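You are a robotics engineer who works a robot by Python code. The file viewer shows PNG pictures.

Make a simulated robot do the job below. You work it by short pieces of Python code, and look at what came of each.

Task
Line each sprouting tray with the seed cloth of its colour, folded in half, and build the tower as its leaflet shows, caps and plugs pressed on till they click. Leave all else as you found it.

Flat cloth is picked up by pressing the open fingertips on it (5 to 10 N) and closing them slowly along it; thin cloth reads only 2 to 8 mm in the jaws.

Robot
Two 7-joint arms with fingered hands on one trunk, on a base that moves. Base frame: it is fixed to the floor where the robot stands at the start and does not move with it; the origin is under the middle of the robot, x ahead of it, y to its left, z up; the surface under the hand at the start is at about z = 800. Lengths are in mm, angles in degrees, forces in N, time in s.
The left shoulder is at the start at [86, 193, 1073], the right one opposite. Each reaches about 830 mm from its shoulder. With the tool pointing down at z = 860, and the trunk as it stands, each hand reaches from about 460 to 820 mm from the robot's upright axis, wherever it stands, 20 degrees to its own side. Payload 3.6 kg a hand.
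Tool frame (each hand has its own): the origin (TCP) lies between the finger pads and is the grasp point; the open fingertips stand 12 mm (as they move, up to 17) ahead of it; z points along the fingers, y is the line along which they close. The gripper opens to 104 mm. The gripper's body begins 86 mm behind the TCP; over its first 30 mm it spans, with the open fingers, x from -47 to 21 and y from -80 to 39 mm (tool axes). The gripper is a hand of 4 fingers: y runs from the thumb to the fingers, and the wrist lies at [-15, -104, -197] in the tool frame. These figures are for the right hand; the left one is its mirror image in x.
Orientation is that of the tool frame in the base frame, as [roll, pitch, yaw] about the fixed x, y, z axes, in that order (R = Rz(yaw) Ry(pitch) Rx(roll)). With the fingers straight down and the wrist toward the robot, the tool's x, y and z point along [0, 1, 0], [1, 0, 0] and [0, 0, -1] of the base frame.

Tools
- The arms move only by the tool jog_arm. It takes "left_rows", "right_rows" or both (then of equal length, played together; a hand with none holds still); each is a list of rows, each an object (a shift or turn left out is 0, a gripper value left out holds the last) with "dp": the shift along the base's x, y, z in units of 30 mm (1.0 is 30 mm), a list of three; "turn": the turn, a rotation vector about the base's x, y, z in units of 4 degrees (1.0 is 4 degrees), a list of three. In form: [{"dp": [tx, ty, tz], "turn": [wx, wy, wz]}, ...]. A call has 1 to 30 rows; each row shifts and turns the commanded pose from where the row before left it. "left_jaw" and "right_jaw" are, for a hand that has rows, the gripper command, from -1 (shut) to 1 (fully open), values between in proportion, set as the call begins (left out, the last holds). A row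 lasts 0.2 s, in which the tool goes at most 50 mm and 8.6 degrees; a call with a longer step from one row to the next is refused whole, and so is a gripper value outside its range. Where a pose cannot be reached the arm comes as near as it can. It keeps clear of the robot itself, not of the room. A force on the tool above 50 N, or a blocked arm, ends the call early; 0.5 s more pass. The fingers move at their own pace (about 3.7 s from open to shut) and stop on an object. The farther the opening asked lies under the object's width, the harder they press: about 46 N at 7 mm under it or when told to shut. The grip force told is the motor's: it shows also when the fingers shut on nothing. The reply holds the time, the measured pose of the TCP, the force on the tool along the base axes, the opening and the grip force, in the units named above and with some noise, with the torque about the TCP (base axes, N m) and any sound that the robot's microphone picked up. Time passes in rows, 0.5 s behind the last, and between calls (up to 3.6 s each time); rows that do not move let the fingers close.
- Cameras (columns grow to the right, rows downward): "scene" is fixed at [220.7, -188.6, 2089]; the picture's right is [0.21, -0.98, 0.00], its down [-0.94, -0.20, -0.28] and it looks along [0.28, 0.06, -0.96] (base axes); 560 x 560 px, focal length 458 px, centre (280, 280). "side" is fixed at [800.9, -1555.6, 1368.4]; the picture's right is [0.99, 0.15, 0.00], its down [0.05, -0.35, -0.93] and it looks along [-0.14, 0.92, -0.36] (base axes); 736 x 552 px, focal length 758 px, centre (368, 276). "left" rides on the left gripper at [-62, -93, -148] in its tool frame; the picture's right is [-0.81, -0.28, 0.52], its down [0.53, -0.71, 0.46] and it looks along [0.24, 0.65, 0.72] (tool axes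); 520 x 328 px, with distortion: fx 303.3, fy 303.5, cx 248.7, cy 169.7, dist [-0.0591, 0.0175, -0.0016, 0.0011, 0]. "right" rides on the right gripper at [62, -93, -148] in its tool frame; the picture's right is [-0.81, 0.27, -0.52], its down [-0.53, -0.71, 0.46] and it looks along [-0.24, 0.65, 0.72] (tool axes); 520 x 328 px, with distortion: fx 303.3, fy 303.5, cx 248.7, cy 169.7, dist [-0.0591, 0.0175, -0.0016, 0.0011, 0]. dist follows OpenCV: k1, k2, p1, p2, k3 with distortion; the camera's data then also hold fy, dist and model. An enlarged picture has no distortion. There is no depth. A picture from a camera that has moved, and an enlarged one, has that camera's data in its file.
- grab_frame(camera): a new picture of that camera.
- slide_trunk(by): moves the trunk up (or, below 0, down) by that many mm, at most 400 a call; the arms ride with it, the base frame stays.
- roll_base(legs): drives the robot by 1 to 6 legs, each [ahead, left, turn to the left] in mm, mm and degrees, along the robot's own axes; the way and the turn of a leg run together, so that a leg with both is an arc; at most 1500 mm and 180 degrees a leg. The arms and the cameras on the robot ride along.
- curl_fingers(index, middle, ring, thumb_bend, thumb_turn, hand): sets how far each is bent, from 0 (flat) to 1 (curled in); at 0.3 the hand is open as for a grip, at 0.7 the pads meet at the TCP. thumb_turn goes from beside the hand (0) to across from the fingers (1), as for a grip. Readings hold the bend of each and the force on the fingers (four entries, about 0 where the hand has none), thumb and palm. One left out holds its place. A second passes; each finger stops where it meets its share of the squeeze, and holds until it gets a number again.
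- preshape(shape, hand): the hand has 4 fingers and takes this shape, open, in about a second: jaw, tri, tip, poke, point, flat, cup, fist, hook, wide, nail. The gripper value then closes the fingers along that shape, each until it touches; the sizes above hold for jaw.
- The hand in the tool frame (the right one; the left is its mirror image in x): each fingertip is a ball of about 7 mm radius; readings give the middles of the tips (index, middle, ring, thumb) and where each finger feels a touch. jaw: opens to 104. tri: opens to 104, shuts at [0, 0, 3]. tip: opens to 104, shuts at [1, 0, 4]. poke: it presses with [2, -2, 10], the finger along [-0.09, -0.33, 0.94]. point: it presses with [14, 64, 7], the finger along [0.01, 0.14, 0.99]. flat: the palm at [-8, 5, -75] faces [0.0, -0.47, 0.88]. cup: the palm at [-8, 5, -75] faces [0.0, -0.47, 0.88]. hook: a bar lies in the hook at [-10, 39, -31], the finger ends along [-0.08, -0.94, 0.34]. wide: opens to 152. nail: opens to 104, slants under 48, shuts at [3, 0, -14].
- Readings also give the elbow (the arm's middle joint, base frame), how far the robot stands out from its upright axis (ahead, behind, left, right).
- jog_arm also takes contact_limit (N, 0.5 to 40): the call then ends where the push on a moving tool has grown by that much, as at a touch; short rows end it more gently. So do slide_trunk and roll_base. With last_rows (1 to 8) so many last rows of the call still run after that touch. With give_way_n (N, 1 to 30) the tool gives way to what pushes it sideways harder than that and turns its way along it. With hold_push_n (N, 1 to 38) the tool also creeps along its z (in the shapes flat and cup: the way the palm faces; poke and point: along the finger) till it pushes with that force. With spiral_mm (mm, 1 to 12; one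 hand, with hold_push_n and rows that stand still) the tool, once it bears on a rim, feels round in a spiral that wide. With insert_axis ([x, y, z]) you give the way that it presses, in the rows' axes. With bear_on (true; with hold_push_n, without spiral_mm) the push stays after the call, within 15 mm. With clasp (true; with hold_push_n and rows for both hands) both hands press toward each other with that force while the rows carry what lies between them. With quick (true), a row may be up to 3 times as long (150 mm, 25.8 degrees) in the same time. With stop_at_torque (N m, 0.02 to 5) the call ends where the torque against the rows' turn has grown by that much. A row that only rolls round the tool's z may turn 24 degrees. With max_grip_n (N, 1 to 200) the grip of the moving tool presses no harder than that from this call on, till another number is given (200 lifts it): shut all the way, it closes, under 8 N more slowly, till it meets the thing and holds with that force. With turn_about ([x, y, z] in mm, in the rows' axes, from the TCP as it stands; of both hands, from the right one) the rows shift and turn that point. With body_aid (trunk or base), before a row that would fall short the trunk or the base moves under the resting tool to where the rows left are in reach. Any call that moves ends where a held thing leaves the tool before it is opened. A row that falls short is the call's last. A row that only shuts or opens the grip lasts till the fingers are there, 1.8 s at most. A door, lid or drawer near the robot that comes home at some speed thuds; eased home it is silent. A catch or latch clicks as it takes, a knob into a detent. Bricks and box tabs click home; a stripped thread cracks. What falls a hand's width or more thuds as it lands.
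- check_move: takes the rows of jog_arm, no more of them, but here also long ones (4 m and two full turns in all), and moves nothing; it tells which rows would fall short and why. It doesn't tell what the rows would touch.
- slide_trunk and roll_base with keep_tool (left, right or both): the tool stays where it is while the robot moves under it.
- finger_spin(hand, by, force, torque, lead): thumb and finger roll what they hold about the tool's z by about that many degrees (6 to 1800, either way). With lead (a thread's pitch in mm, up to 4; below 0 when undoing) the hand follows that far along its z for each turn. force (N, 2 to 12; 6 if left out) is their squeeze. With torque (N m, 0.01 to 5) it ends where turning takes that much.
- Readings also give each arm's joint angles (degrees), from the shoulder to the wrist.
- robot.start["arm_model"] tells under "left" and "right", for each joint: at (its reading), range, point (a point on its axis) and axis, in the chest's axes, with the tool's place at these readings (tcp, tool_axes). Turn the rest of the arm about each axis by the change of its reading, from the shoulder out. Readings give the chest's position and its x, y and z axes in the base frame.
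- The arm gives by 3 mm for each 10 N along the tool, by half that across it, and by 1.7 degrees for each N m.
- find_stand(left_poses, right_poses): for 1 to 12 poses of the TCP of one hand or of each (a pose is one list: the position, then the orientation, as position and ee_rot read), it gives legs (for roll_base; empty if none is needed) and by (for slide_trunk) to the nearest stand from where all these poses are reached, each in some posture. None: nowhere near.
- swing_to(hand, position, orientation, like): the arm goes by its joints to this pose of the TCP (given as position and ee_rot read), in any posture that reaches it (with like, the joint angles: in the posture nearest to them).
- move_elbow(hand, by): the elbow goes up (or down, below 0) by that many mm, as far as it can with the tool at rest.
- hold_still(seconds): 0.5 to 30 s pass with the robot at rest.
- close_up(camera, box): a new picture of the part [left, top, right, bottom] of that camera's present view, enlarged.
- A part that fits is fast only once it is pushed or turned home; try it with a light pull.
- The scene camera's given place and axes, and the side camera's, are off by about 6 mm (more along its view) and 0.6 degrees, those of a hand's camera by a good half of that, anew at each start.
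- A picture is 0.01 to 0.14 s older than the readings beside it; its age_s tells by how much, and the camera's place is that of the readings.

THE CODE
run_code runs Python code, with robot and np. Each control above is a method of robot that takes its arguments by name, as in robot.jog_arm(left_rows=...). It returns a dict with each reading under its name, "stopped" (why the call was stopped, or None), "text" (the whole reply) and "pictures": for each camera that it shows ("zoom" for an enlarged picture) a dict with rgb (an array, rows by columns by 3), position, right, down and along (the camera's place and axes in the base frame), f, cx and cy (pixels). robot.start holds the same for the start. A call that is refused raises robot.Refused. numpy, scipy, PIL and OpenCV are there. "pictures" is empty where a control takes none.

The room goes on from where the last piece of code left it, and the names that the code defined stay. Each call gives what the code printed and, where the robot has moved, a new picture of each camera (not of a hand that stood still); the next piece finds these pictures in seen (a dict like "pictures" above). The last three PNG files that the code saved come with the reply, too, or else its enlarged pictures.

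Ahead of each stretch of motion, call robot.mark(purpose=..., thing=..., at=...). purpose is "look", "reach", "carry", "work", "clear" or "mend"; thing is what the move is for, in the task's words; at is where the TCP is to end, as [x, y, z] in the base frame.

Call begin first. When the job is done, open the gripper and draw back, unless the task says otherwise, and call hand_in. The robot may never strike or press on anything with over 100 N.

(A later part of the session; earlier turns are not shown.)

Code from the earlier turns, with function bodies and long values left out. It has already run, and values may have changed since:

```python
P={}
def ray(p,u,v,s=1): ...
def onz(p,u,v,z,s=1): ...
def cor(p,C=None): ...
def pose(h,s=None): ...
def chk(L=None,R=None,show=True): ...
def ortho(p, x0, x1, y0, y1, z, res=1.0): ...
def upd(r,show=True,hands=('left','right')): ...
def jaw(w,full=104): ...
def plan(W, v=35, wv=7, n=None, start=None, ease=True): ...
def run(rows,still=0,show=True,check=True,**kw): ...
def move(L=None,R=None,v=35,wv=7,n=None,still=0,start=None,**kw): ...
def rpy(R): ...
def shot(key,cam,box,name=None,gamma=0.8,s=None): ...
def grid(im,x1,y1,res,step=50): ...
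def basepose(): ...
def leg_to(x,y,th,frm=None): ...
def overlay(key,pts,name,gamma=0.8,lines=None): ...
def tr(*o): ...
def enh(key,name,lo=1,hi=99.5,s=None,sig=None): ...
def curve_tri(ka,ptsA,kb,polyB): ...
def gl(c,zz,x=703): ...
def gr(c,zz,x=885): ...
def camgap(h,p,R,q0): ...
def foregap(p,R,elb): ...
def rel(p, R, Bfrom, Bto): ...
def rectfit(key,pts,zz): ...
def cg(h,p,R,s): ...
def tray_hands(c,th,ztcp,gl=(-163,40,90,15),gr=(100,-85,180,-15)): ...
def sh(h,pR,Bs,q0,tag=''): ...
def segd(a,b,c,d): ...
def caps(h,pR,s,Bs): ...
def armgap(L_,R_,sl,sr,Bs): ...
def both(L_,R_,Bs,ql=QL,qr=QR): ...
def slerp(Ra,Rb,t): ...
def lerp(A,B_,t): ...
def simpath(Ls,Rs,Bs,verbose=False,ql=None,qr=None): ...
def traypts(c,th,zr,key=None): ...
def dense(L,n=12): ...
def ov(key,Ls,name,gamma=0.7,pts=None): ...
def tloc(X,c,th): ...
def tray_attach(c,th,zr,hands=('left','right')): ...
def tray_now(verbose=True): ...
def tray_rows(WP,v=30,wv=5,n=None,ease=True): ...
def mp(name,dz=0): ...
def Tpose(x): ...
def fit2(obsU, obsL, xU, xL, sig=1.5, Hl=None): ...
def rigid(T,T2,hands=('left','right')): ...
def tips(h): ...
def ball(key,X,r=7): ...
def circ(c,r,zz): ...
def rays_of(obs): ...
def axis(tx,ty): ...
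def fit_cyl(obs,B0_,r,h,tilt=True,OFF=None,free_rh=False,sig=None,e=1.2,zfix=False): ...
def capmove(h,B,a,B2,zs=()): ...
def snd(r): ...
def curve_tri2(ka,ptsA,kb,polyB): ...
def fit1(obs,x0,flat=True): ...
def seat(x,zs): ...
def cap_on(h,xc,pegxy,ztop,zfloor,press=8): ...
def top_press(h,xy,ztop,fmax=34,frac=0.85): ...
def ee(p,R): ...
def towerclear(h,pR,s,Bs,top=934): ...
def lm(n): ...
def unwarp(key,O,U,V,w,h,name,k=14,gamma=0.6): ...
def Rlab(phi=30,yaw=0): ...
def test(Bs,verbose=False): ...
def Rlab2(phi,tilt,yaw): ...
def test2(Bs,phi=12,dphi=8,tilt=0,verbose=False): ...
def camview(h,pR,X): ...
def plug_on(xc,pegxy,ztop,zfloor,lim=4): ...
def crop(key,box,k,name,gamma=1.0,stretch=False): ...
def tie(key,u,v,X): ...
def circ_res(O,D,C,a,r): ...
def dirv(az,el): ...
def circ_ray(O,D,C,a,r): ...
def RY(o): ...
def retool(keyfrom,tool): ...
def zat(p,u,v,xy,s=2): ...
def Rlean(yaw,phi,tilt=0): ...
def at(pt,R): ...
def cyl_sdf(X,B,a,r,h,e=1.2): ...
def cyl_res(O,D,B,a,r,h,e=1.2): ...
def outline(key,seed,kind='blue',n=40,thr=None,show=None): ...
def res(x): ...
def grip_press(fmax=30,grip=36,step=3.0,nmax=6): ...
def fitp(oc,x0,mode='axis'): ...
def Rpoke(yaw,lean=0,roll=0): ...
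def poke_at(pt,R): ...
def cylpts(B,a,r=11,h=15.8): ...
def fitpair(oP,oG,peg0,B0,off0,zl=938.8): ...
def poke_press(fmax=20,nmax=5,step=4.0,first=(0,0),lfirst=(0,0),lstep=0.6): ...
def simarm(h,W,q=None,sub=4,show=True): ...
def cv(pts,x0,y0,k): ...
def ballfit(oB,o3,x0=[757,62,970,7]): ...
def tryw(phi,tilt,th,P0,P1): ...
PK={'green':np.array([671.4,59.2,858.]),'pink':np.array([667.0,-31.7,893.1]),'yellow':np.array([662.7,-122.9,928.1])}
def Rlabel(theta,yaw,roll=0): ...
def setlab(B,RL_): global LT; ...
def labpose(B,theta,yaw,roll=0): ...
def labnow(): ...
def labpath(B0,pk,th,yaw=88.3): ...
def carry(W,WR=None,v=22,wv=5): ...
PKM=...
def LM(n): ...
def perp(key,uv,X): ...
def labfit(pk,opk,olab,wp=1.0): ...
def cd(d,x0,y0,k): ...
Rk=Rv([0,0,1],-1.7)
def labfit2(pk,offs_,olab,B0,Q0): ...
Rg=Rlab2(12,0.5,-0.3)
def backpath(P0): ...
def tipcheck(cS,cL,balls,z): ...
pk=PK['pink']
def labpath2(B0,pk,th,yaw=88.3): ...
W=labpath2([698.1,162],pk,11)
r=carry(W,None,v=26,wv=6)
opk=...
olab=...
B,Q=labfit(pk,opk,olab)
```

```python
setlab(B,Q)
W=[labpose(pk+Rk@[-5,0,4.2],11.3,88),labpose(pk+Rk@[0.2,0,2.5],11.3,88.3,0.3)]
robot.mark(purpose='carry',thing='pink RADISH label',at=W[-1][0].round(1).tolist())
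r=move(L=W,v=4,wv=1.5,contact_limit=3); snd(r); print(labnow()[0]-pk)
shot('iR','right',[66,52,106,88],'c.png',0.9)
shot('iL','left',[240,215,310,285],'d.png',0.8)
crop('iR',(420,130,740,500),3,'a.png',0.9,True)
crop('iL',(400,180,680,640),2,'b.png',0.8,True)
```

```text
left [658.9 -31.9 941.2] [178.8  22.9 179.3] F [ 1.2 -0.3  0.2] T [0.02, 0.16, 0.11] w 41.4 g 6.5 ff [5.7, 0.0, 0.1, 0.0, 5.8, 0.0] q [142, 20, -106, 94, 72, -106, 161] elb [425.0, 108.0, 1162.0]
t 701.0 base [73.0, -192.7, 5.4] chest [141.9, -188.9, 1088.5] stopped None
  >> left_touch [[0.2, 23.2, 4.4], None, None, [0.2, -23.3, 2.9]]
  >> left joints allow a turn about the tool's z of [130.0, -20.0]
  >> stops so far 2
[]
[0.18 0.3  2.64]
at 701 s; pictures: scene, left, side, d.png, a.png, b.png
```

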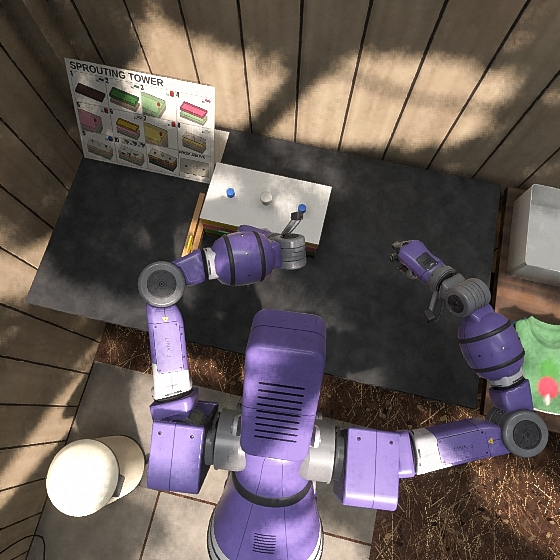

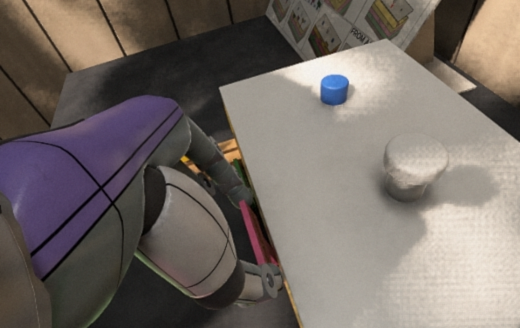

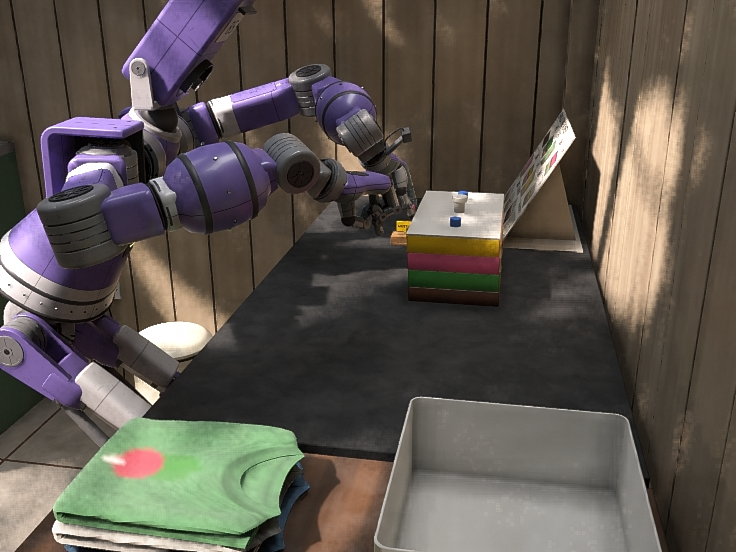

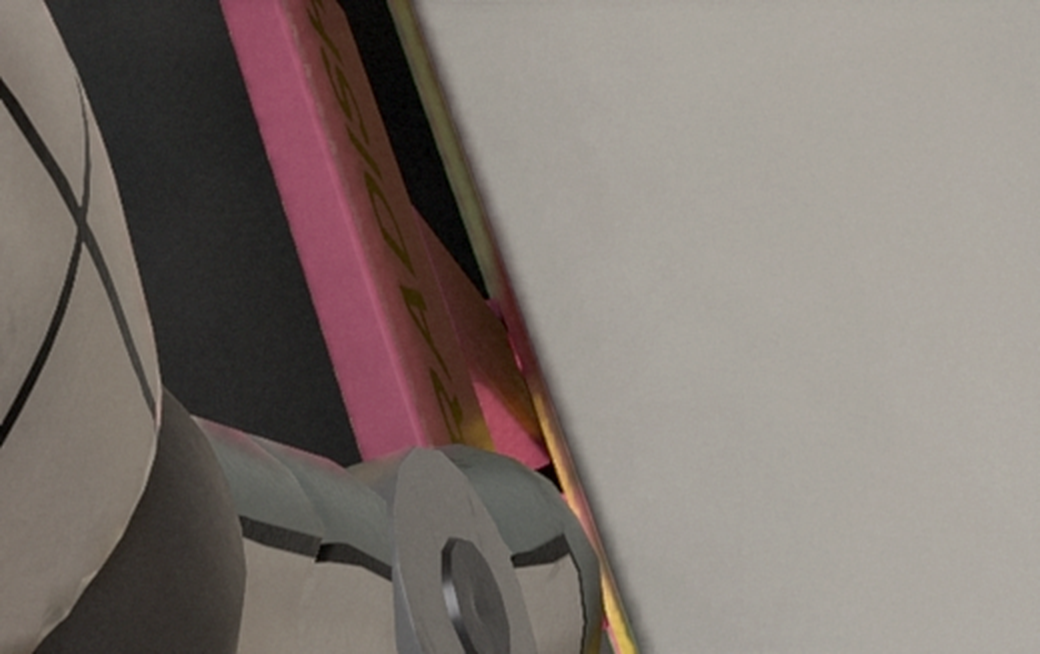

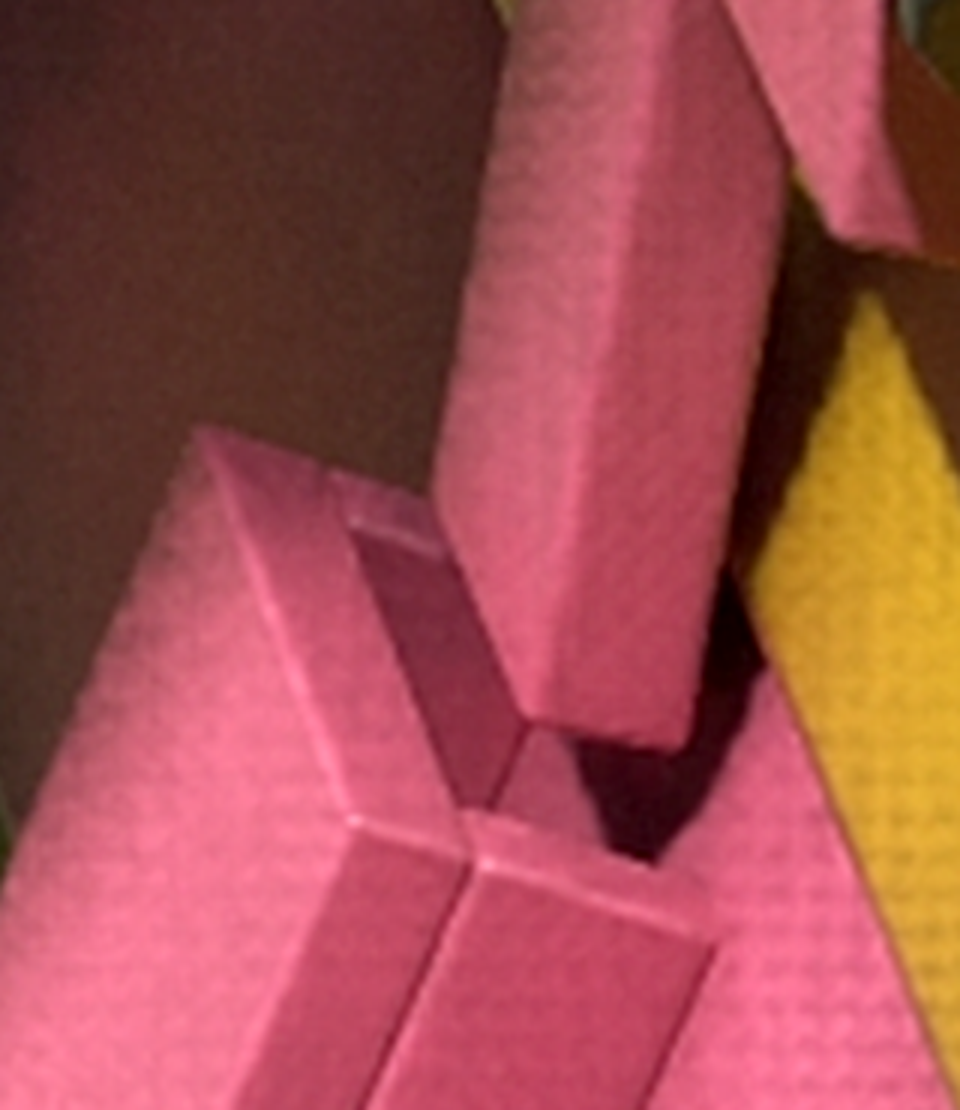

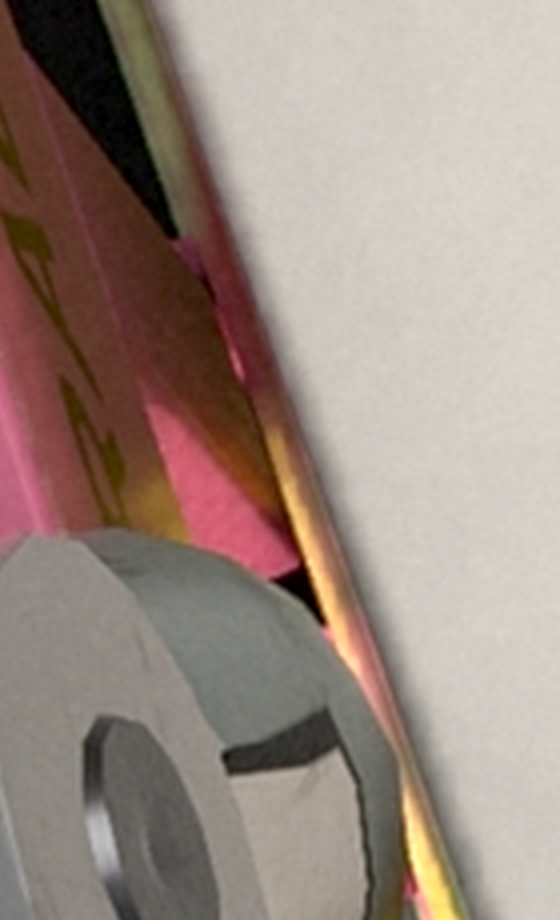

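```python
opk={'iR':cd({'FL':(196,422),'FR':(352,822),'BR':(720,944),'mFR':(477,863),'iFR':(460,810),'iFL':(350,525)},420,130,3)}
olab={'iR':cd({'s-f':(531,719),'s-b':(684,754),'s+f':(432,490),'p-f':(833,237)},420,130,3),
'iL':cd({'s-b':(300,567),'s+b':(207,293),'j+b':(26,50)},400,180,2)}
E=np.array([perp('iR',uv,pk+Rk@np.array(PKM[n],float)) for n,uv in opk['iR'].items()]); print(E.mean(0),E.std(0))
B0,Q0=labnow()
B,Q=labfit2(pk,{'iR':E.mean(0),'iL':[-0.3,4.1,1.6]},olab,B0,Q0)
qL=cor(P['iL'])
for nm,uv in (('far outer',(400+172/2,180+241/2)),('near inner',(400+326/2,180+626/2))):
    o,d=ray(qL,*uv,2); o=np.array(o)+[-0.3,4.1,1.6]; X=o+np.array(d)*(pk[2]-o[2])/d[2]; print(nm,Rk.T@(X-pk))
```

```text
[-0.3  -0.02 -0.3 ] [0.12 0.05 0.04]
bottom rel pocket [0.1  0.25 2.64] yaw,theta,roll [88.2 10.7  0. ] rms 0.08
far outer [ 1.41 10.34  0.  ]
near inner [ 2.2  -6.89  0.  ]
at 701 s; pictures: none, as the robot has not moved
```

```python
setlab(B,Q)
W=[labpose(pk+Rk@[0.15,0.1,-2],10.7,88.3),labpose(pk+Rk@[0.6,0.1,-11],9.3,88.3)]
robot.mark(purpose='carry',thing='pink RADISH label',at=W[-1][0].round(1).tolist())
r=move(L=W,v=2.0,wv=1.0,contact_limit=2.5); snd(r); print(labnow()[0]-pk)
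shot('iR','right',[66,52,106,88],'a.png',0.9)
shot('iL','left',[225,190,325,290],'b.png',0.8)
```

```text
left [660.4 -32.2 927.8] [178.5  21.8 179.2] F [ 1.1 -0.2  0.5] T [-0.01, 0.17, 0.09] w 41.4 g 6.4 ff [5.8, 0.0, 0.0, 0.0, 5.9, 0.0] q [140, 19, -107, 93, 71, -106, 161] elb [428.0, 105.0, 1154.0]
t 703.4 base [73.0, -192.7, 5.4] chest [141.9, -188.9, 1088.5] stopped None
  >> left_touch [[0.1, 23.3, 4.2], None, None, [-0.2, -22.8, 2.5]]
  >> left joints allow a turn about the tool's z of [130.0, -20.0]
  >> stops so far 2
[]
[  0.74   0.18 -10.91]
at 703 s; pictures: scene, left, side, a.png, b.png
```

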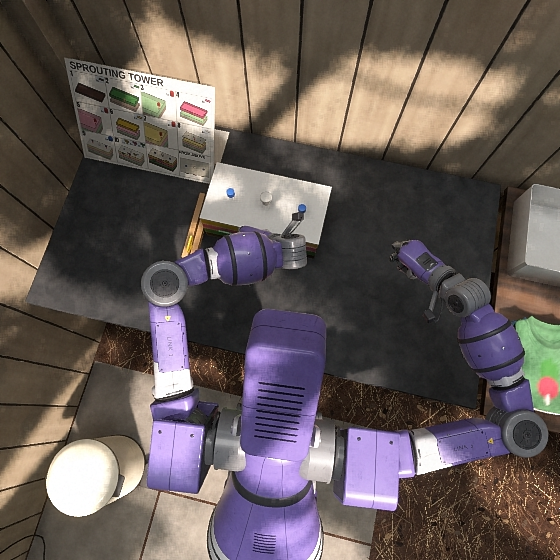

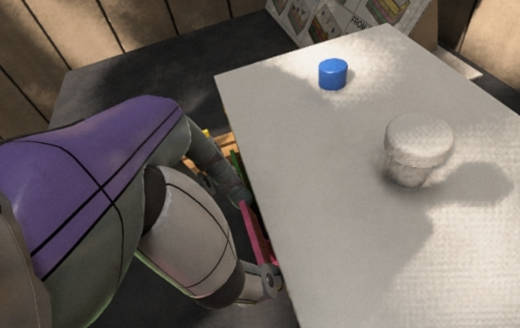

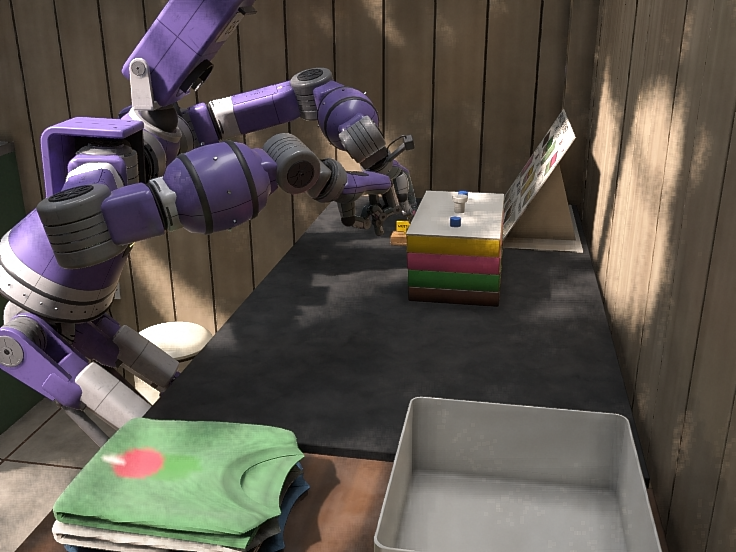

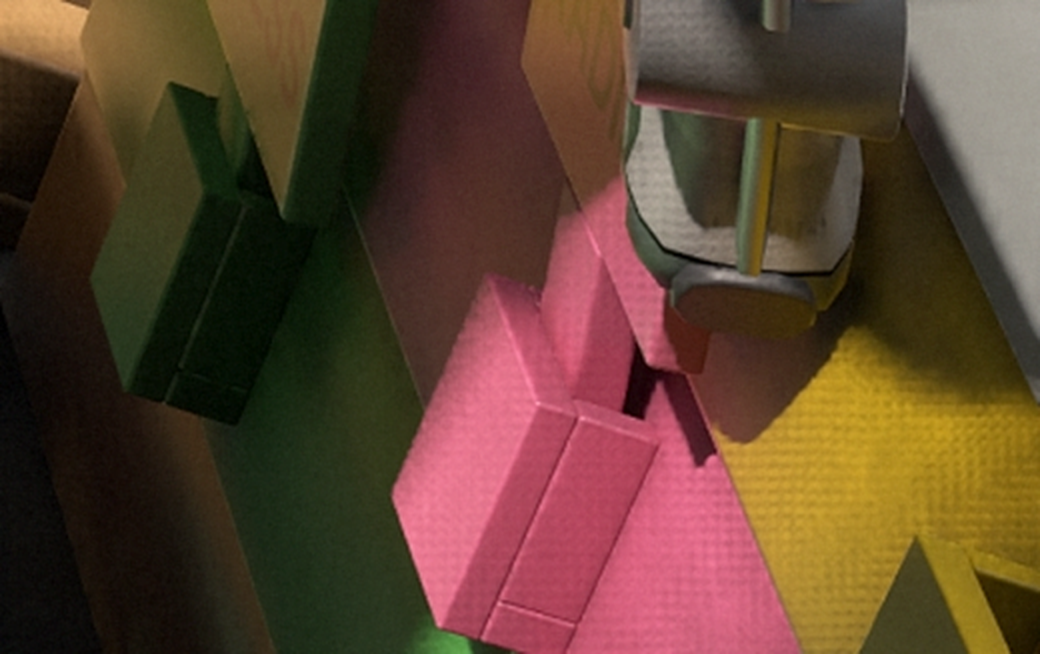

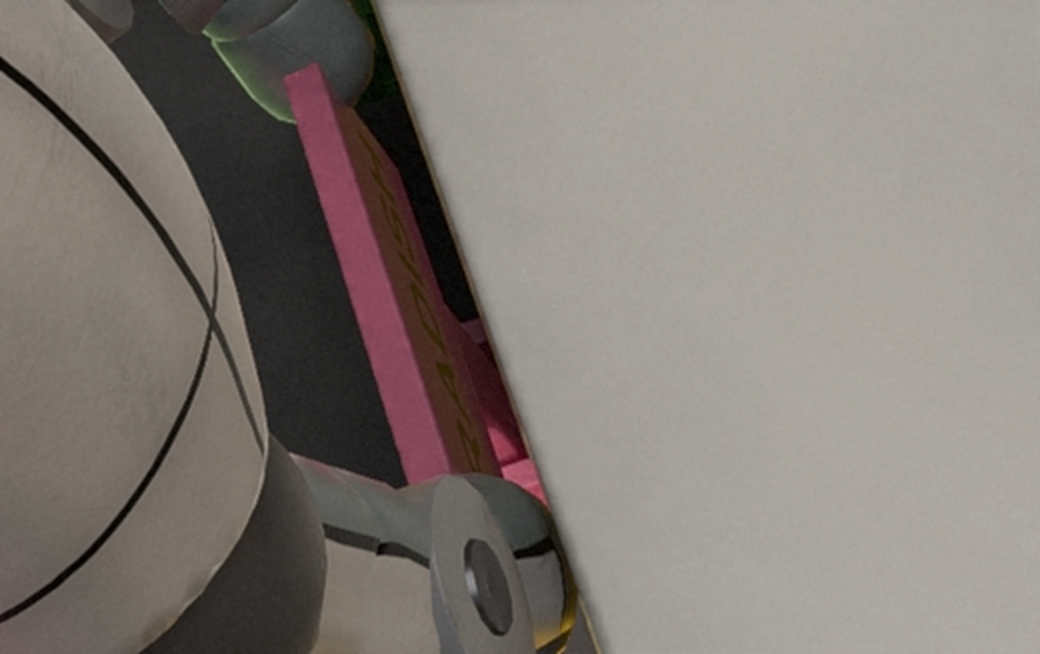

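```python
robot.mark(purpose='clear',thing='pink RADISH label',at=(pose('left')[0]+[-1,0,0]).round(1).tolist())
r=upd(robot.jog_arm(left_rows=[{'dp':[0,0,0]}]*2+[{'dp':[-0.5/30,0,0]}],left_jaw=jaw(53)),hands=('left',)); snd(r)
shot('iR','right',[66,52,106,88],'a.png',0.9)
shot('iL','left',[225,190,325,290],'b.png',0.8)
shot('lbS','scene',[170,222,215,267],'c.png',0.8)
```

```text
left [659.3 -32.4 927.7] [178.5  21.9 179.2] F [ 1.  -0.3  0.5] T [0.01, 0.14, 0.09] w 52.3 g 0.1 ff [0.1, 0.1, 0.0, 0.0, 0.0, 0.1] q [140, 19, -107, 93, 71, -106, 161] elb [428.0, 105.0, 1154.0]
t 705.3 base [73.0, -192.7, 5.4] chest [141.9, -188.9, 1088.5] stopped None
  >> left joints allow a turn about the tool's z of [130.0, -20.0]
  >> stops so far 2
[]
at 705 s; pictures: scene, left, side, a.png, b.png, c.png
```

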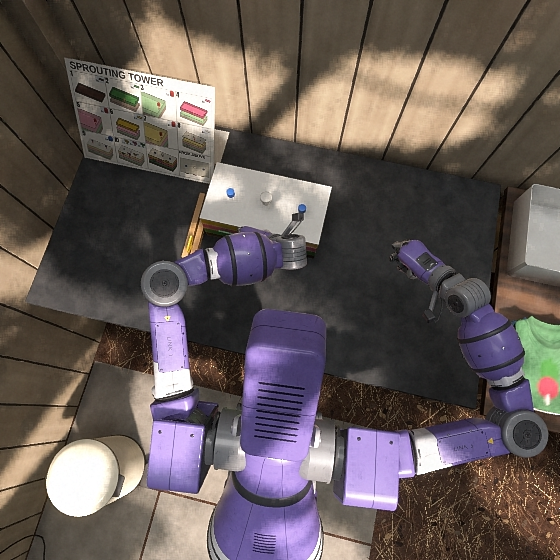

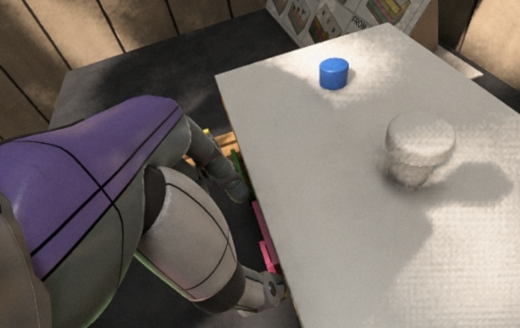

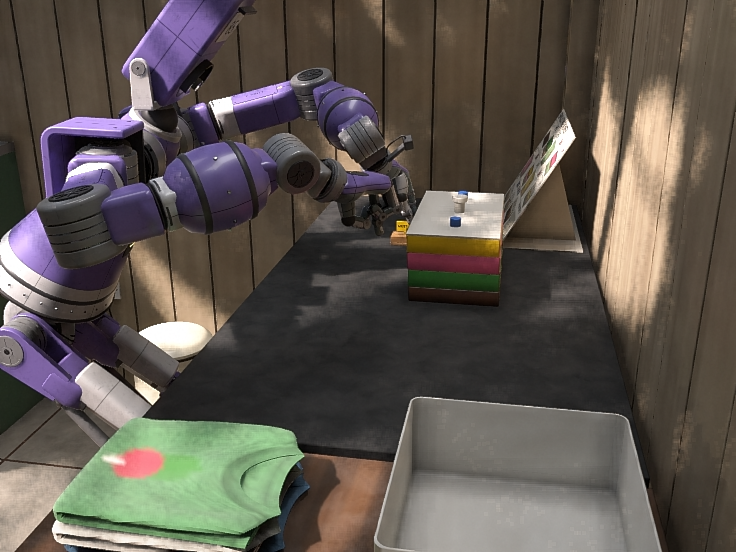

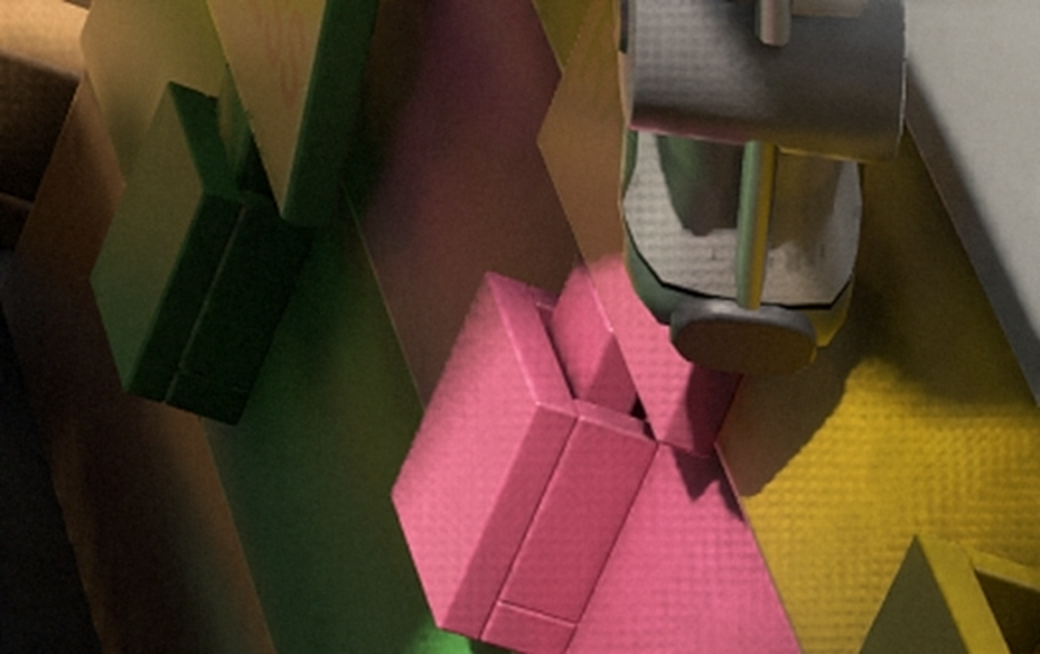

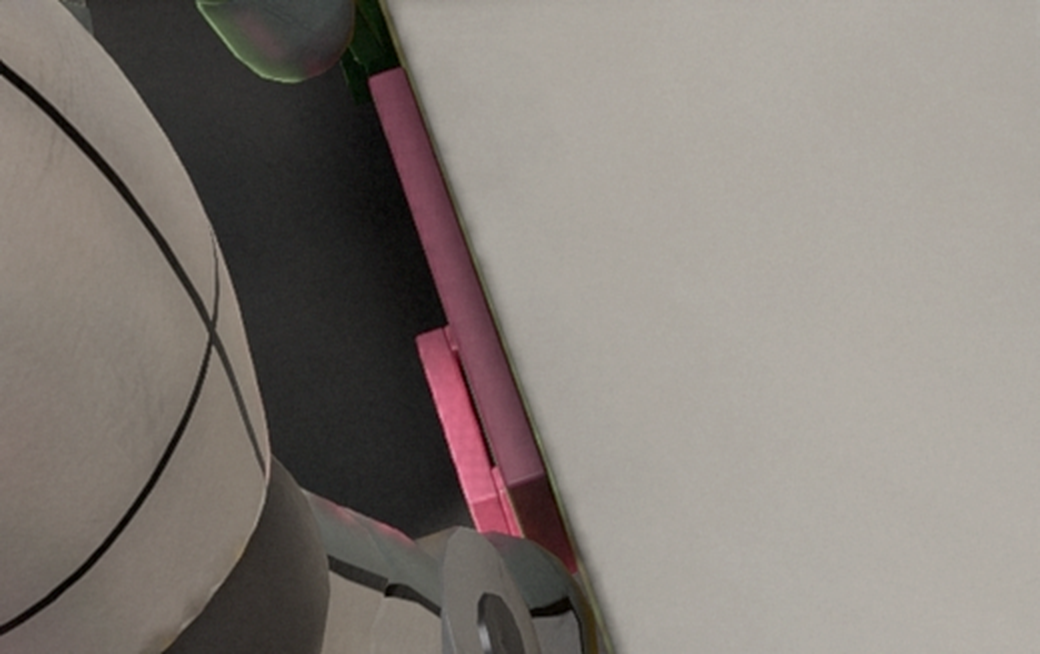

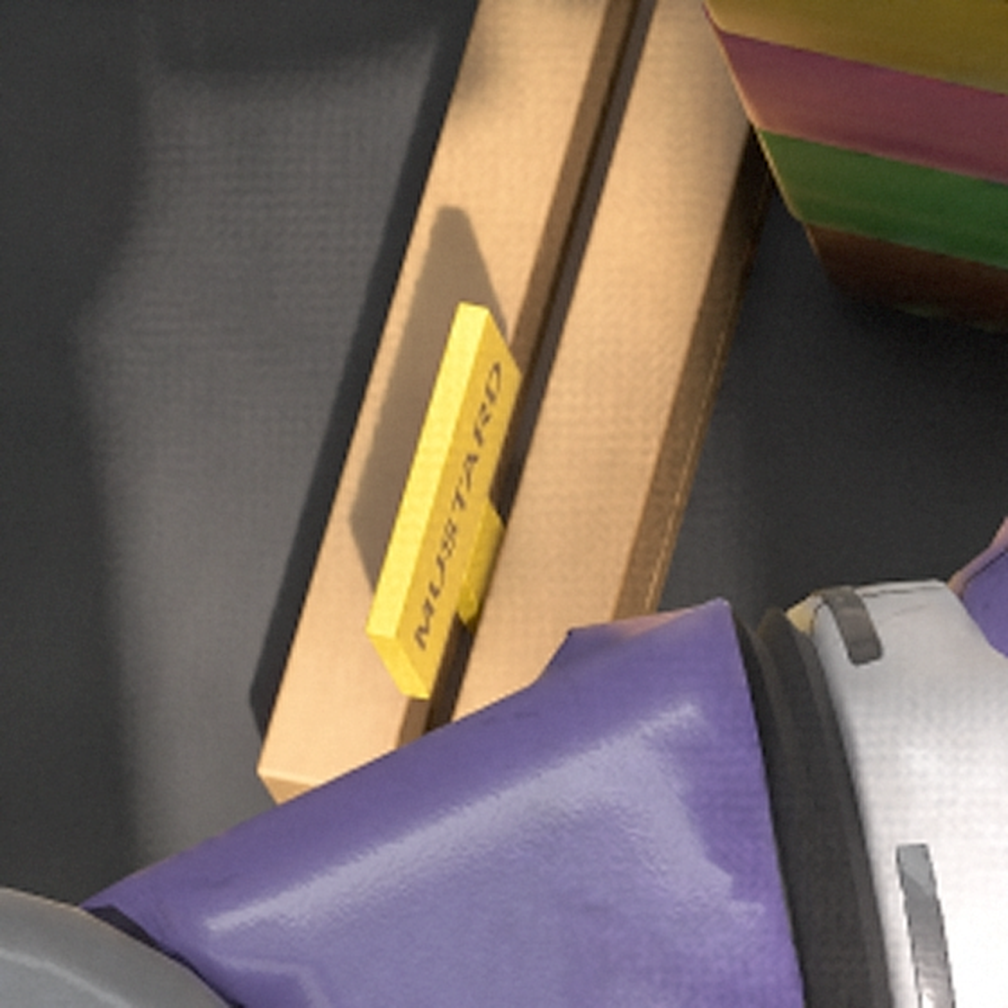

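```python
labfit2(pk,{'iR':[-0.3,0,-0.3],'iL':[-0.3,4.1,1.6]},{'iR':{'p-f':(657,441),'p-b':(709,456),'p+f':(537,146)},'iL':{'t+f':(368,78),'t+b':(403,67),'t-f':(503,485),'t-b':(543,472)}},pk+[1,0,-17],Rlabel(0,88.3))
c=[np.round(onz(cor(P['lbS']),*a,854,1.8),2) for a in [(459,303),(488,308),(397,639),(366,631)]]; print(c,np.mean(c,0))
y0=np.mean(c,0)+[2.5,-0.6,0]
pL,RL=pose('left')
Wb=[(pL+[-14,0,8],RL),(np.array([622,5,940.]),slerp(RL,Rg,0.07)),(np.array([606,100,925.]),slerp(RL,Rg,0.38)),(np.array([612,160,902.]),slerp(RL,Rg,0.78)),at([y0[0],y0[1]+2,878],Rg),at([y0[0],y0[1],866],Rg)]
chk(L=Wb); q=simarm('left',Wb)
robot.mark(purpose='reach',thing='yellow MUSTARD label',at=at([y0[0],y0[1],848.8],Rg)[0].round(1).tolist())
r=move(L=Wb,v=26,wv=6.5); snd(r)
shot('lbS','scene',[168,222,213,267],'a.png',0.8)
shot('lbL','left',[215,170,315,320],'b.png',0.8)
print(tips('left'))
```

```text
bottom rel pocket [  0.9    0.58 -17.8 ] yaw,theta,roll [88.   1.9  0.4] rms 0.12
[array([648.81, 165.56, 854.  ]), array([648.89, 161.74, 854.  ]), array([602.89, 161.61, 854.  ]), array([603.14, 165.75, 854.  ])] [625.93 163.67 854.  ]
every row is in reach
left fingertips at the last pose, as now bent (base frame): [[662.0, 163.0, 865.0], [624.0, 181.0, 913.0], [622.0, 199.0, 917.0], [595.0, 163.0, 866.0]]
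[645. -32. 936.] [141, 20, -105, 96, 73, -109, 162] e0 m6 d444 elb [ 424.  112. 1155.] (-34, 85) {'up': 275, 'fore': 146, 'palm': 50, 'fing': -12, 'cam': 136}
[622.   5. 940.] [141, 30, -102, 108, 68, -109, 157] e0 m6 d399 elb [ 401.  165. 1148.] (-39, 83) {'up': 290, 'fore': 169, 'palm': 69, 'fing': 11, 'cam': 147}
[606. 100. 925.] [123, 59, -83, 122, 49, -96, 115] e0 m6 d342 elb [ 302.  276. 1072.] (-78, 49) {'up': 364, 'fore': 191, 'palm': 64, 'fing': 27, 'cam': 158}
[612. 160. 902.] [103, 72, -63, 111, 63, -65, 59] e0 m6 d387 elb [ 229.  306. 1042.] (-65, 65) {'up': 431, 'fore': 180, 'palm': 48, 'fing': 26, 'cam': 164}
[628. 165. 881.] [97, 68, -56, 98, 77, -61, 26] e0 m6 d438 elb [ 247.  298. 1023.] (-28, 88) {'up': 409, 'fore': 156, 'palm': 27, 'fing': 15, 'cam': 147}
[628. 163. 869.] [94, 67, -54, 98, 76, -61, 26] e0 m6 d437 elb [ 247.  297. 1016.] (-29, 87) {'up': 408, 'fore': 148, 'palm': 23, 'fing': 14, 'cam': 140}
left [628.9 163.7 869.2] [179.7  12.   89.7] F [0.8 0.  0.1] T [0.01, 0.11, -0.03] w 52.5 g 0.0 ff [0.1, 0.0, 0.0, 0.0, 0.1, 0.1] q [143, 69, -118, 98, 90, -41, 28] elb [249.0, 297.0, 1109.0]
t 709.8 base [73.0, -192.7, 5.4] chest [141.9, -188.9, 1088.2] stopped None
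  >> left joints allow a turn about the tool's z of [100.0, -160.0]
  >> stops so far 2
[]
[array([661.92, 163.04, 864.98]), array([624.65, 181.58, 912.82]), array([622.2 , 199.15, 917.97]), array([594.72, 164.98, 866.23])]
at 710 s; pictures: scene, left, side, a.png, b.png
```

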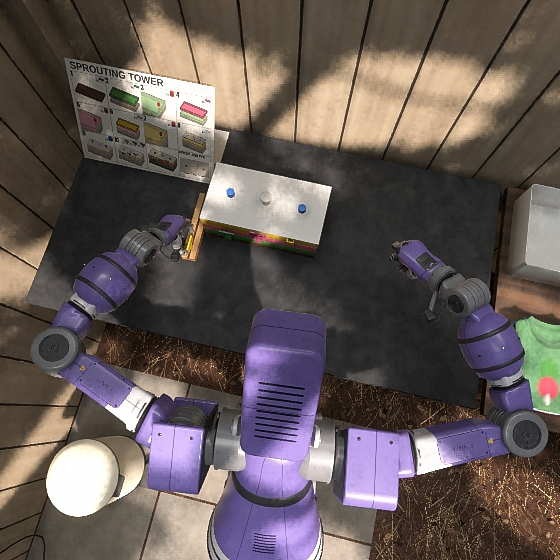

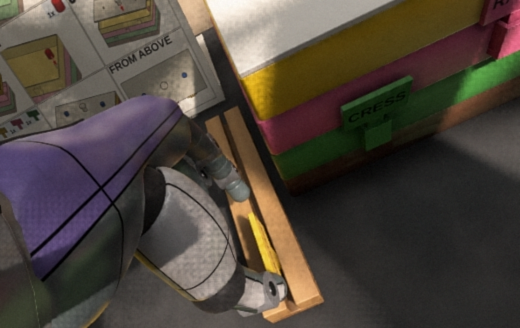

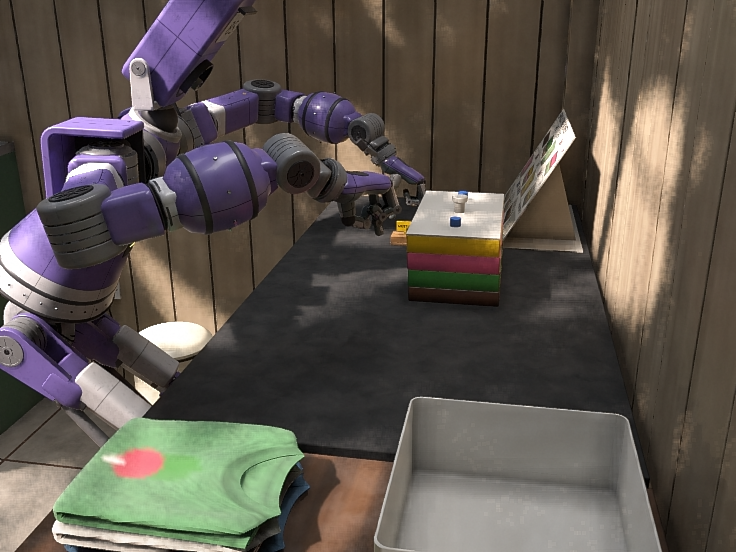

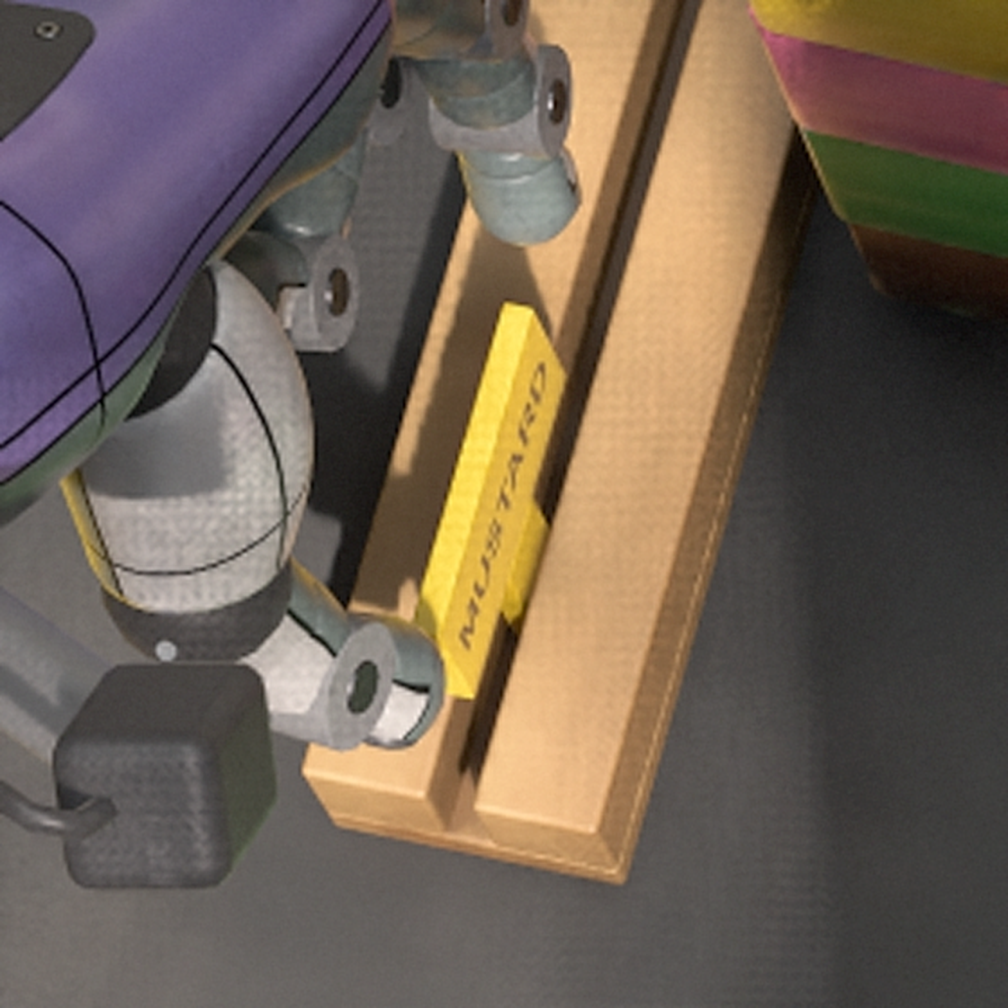

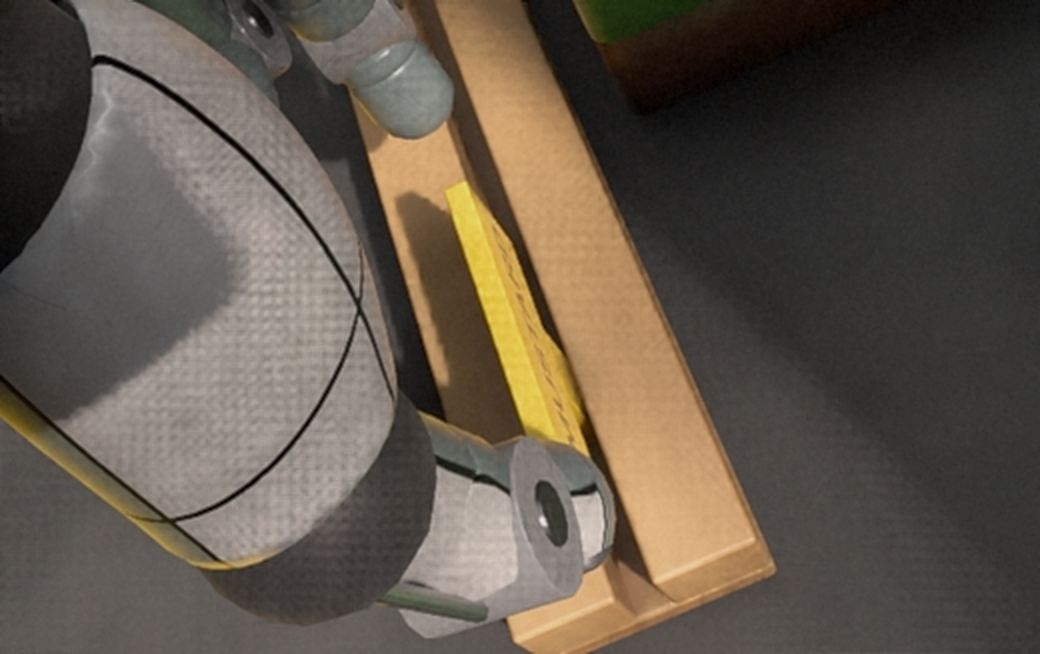

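```python
tipcheck([(503,302),(532,307),(442,639),(411,631)],[(445,190),(466,181),(553,437),(524,437)],
 (('index',[(580,196),(571,224),(530,247),(491,231)],[(455,94),(449,117),(402,138),(382,124)]),('thumb',[(445,682),(438,652),(437,715),(416,739)],[(614,507),(608,482),(611,542),(597,565)])),865.6)
pk=PK['yellow']
p,R=pose('left')
LT0=LT; setlab([628.1,163,805.7+17],Rlabel(0,-0.2))
def labpath3(B0,pk,th,yaw=88.3):
    x0,y0=B0[:2]; zt=pk[2]+11
    return [labpose([x0,y0,826],0,-0.2),labpose([x0-2,y0-2,864],0,4),
       labpose([618,125,905],th*0.3,30),labpose([616,30,zt],th*0.7,62),labpose([630,pk[1]+35,zt],th,84),labpose(pk+[-9,-1.0,6],th,yaw)]
for th in (0,4):
    W=labpath3([628.1,163],pk,th); chk(L=W+[labpose(pk+[0,0,-17],th,88.3)]); q=simarm('left',W+[labpose(pk+[0,0,-17],th,88.3)])
```

```text
label scene [[648.9, 165.7], [649.0, 161.9], [602.9, 161.6], [603.1, 165.7]]
label left [[648.2, 165.1], [648.1, 161.4], [604.3, 162.2], [606.0, 166.0]]
index lbS [660.74 163.81] [-0.32  0.09  0.29 -0.37]
index lbL [660.55 163.  ] [-0.29  0.09  0.31 -0.42]
thumb lbS [591.9  163.62] [-0.16  0.23 -0.16  0.23]
thumb lbL [590.63 163.23] [-0.16  0.16 -0.05  0.1 ]
every row is in reach
left fingertips at the last pose, as now bent (base frame): [[664.0, -89.0, 953.0], [644.0, -126.0, 1002.0], [626.0, -128.0, 1006.0], [661.0, -156.0, 954.0]]
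[629. 164. 872.] [99, 68, -60, 98, 77, -59, 26] e0 m46 d438 elb [ 247.  298. 1027.] (-30, 87) {'up': 410, 'fore': 149, 'palm': 23, 'fing': 14, 'cam': 141}
[627. 162. 910.] [101, 68, -56, 100, 75, -66, 33] e0 m44 d429 elb [ 250.  298. 1033.] (-34, 85) {'up': 408, 'fore': 174, 'palm': 38, 'fing': 14, 'cam': 165}
[618. 126. 952.] [116, 64, -67, 112, 60, -84, 74] e0 m31 d382 elb [ 277.  289. 1060.] (-71, 58) {'up': 387, 'fore': 205, 'palm': 64, 'fing': 16, 'cam': 186}
[616.  31. 986.] [142, 41, -93, 110, 68, -105, 124] e0 m10 d392 elb [ 366.  210. 1151.] (-65, 65) {'up': 326, 'fore': 222, 'palm': 100, 'fing': 35, 'cam': 195}
[629. -87. 986.] [151, 10, -107, 87, 89, -108, 151] e0 m7 d475 elb [ 418.   63. 1207.] (-45, 80) {'up': 316, 'fore': 200, 'palm': 97, 'fing': 26, 'cam': 185}
[ 653. -123.  981.] [149, 1, -108, 72, 90, -108, 150] e0 m7 d519 elb [ 429.    9. 1196.] (-45, 80) {'up': 301, 'fore': 186, 'palm': 83, 'fing': 9, 'cam': 180}
[ 662. -122.  958.] [146, 0, -108, 71, 87, -108, 150] e0 m7 d523 elb [ 436.    8. 1178.] (-46, 79) {'up': 283, 'fore': 161, 'palm': 58, 'fing': -15, 'cam': 157}
every row is in reach
left fingertips at the last pose, as now bent (base frame): [[661.0, -89.0, 953.0], [638.0, -126.0, 1000.0], [619.0, -128.0, 1003.0], [658.0, -156.0, 954.0]]
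[629. 164. 872.] [99, 68, -60, 98, 77, -59, 26] e0 m46 d438 elb [ 247.  298. 1027.] (-30, 87) {'up': 410, 'fore': 149, 'palm': 23, 'fing': 14, 'cam': 141}
[627. 162. 910.] [101, 68, -56, 100, 75, -66, 33] e0 m44 d429 elb [ 250.  298. 1033.] (-34, 85) {'up': 408, 'fore': 174, 'palm': 38, 'fing': 14, 'cam': 165}
[618. 127. 951.] [115, 64, -66, 113, 61, -83, 74] e0 m31 d381 elb [ 273.  291. 1058.] (-72, 58) {'up': 391, 'fore': 205, 'palm': 65, 'fing': 17, 'cam': 187}
[614.  32. 986.] [141, 42, -92, 113, 66, -105, 125] e0 m10 d381 elb [ 361.  218. 1143.] (-65, 65) {'up': 328, 'fore': 225, 'palm': 102, 'fing': 36, 'cam': 200}
[626. -87. 985.] [151, 12, -106, 92, 86, -108, 156] e0 m7 d459 elb [ 417.   72. 1205.] (-41, 82) {'up': 316, 'fore': 203, 'palm': 99, 'fing': 28, 'cam': 188}
[ 650. -123.  980.] [149, 2, -107, 78, 88, -108, 155] e0 m7 d504 elb [ 428.   19. 1197.] (-41, 82) {'up': 303, 'fore': 187, 'palm': 84, 'fing': 10, 'cam': 181}
[ 659. -122.  957.] [146, 2, -107, 76, 85, -107, 155] e0 m7 d508 elb [ 435.   18. 1179.] (-42, 82) {'up': 285, 'fore': 162, 'palm': 59, 'fing': -14, 'cam': 158}
at 710 s; pictures: scene, side
```

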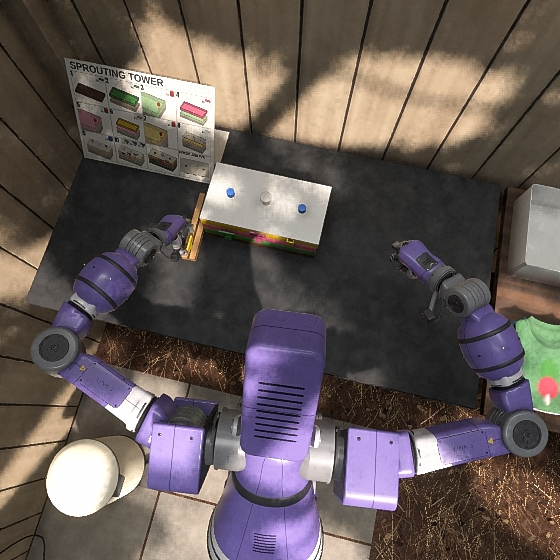

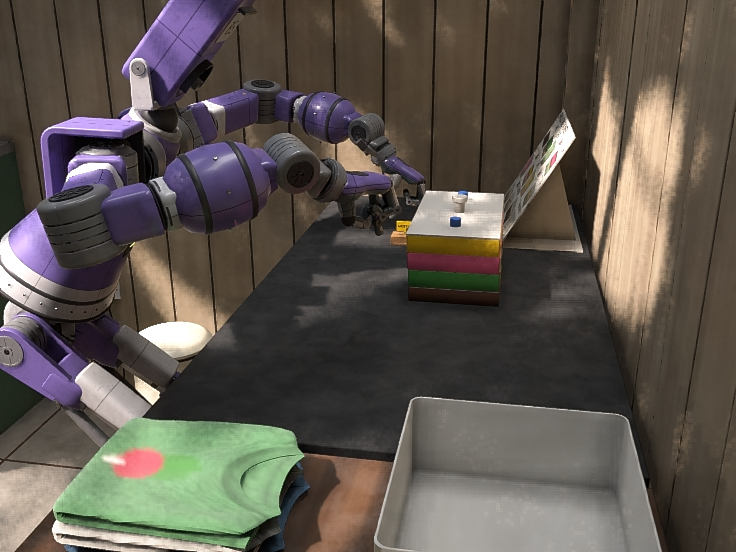

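```python
p,R=pose('left')
W=[(p+[-0.2,0.4,-5],R),(p+[-0.2,0.4,-16.8],R)]
r=move(L=W,v=5,contact_limit=4); snd(r)
if not r['stopped']:
    r=upd(robot.jog_arm(left_rows=[{'dp':[0,0,0]}]*3,left_jaw=jaw(30),max_grip_n=7),hands=('left',)); snd(r); print(tips('left'))
shot('lbS','scene',[168,222,213,267],'a.png',0.8)
shot('lbL','left',[215,170,315,320],'b.png',0.8)
```

```text
left [629.2 163.6 852.5] [179.8  12.   89.9] F [ 0.8 -0.3  0.3] T [0.06, 0.13, -0.01] w 52.5 g 0.1 ff [0.1, 0.0, 0.1, 0.1, 0.0, 0.1] q [141, 68, -118, 97, 88, -38, 29] elb [252.0, 296.0, 1104.0]
t 711.4 base [73.0, -192.7, 5.4] chest [142.0, -188.9, 1088.2] stopped None
  >> left joints allow a turn about the tool's z of [100.0, -160.0]
  >> stops so far 2
[]
left [629.2 163.6 852.5] [179.8  12.   89.9] F [ 0.7 -0.2  0.4] T [0.05, 0.13, -0.02] w 41.8 g 7.0 ff [6.6, 0.0, 0.0, 0.0, 6.7, 0.1] q [141, 68, -118, 97, 88, -38, 29] elb [252.0, 296.0, 1104.0]
t 712.9 base [73.0, -192.7, 5.4] chest [142.0, -188.9, 1088.2] stopped None
  >> left_mean force [0.81, -0.19, 0.44]
  >> left_touch [[-0.1, 22.9, 4.0], None, None, [0.0, -22.4, 2.7]]
  >> right_mean force [0.63, -1.67, -0.97]
  >> left joints allow a turn about the tool's z of [100.0, -160.0]
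  >> stops so far 2
[]
[array([655.81, 163.01, 849.44]), array([625.74, 182.78, 906.17]), array([623.24, 200.91, 909.67]), array([600.51, 162.87, 849.29])]
at 713 s; pictures: scene, left, side, a.png, b.png
```

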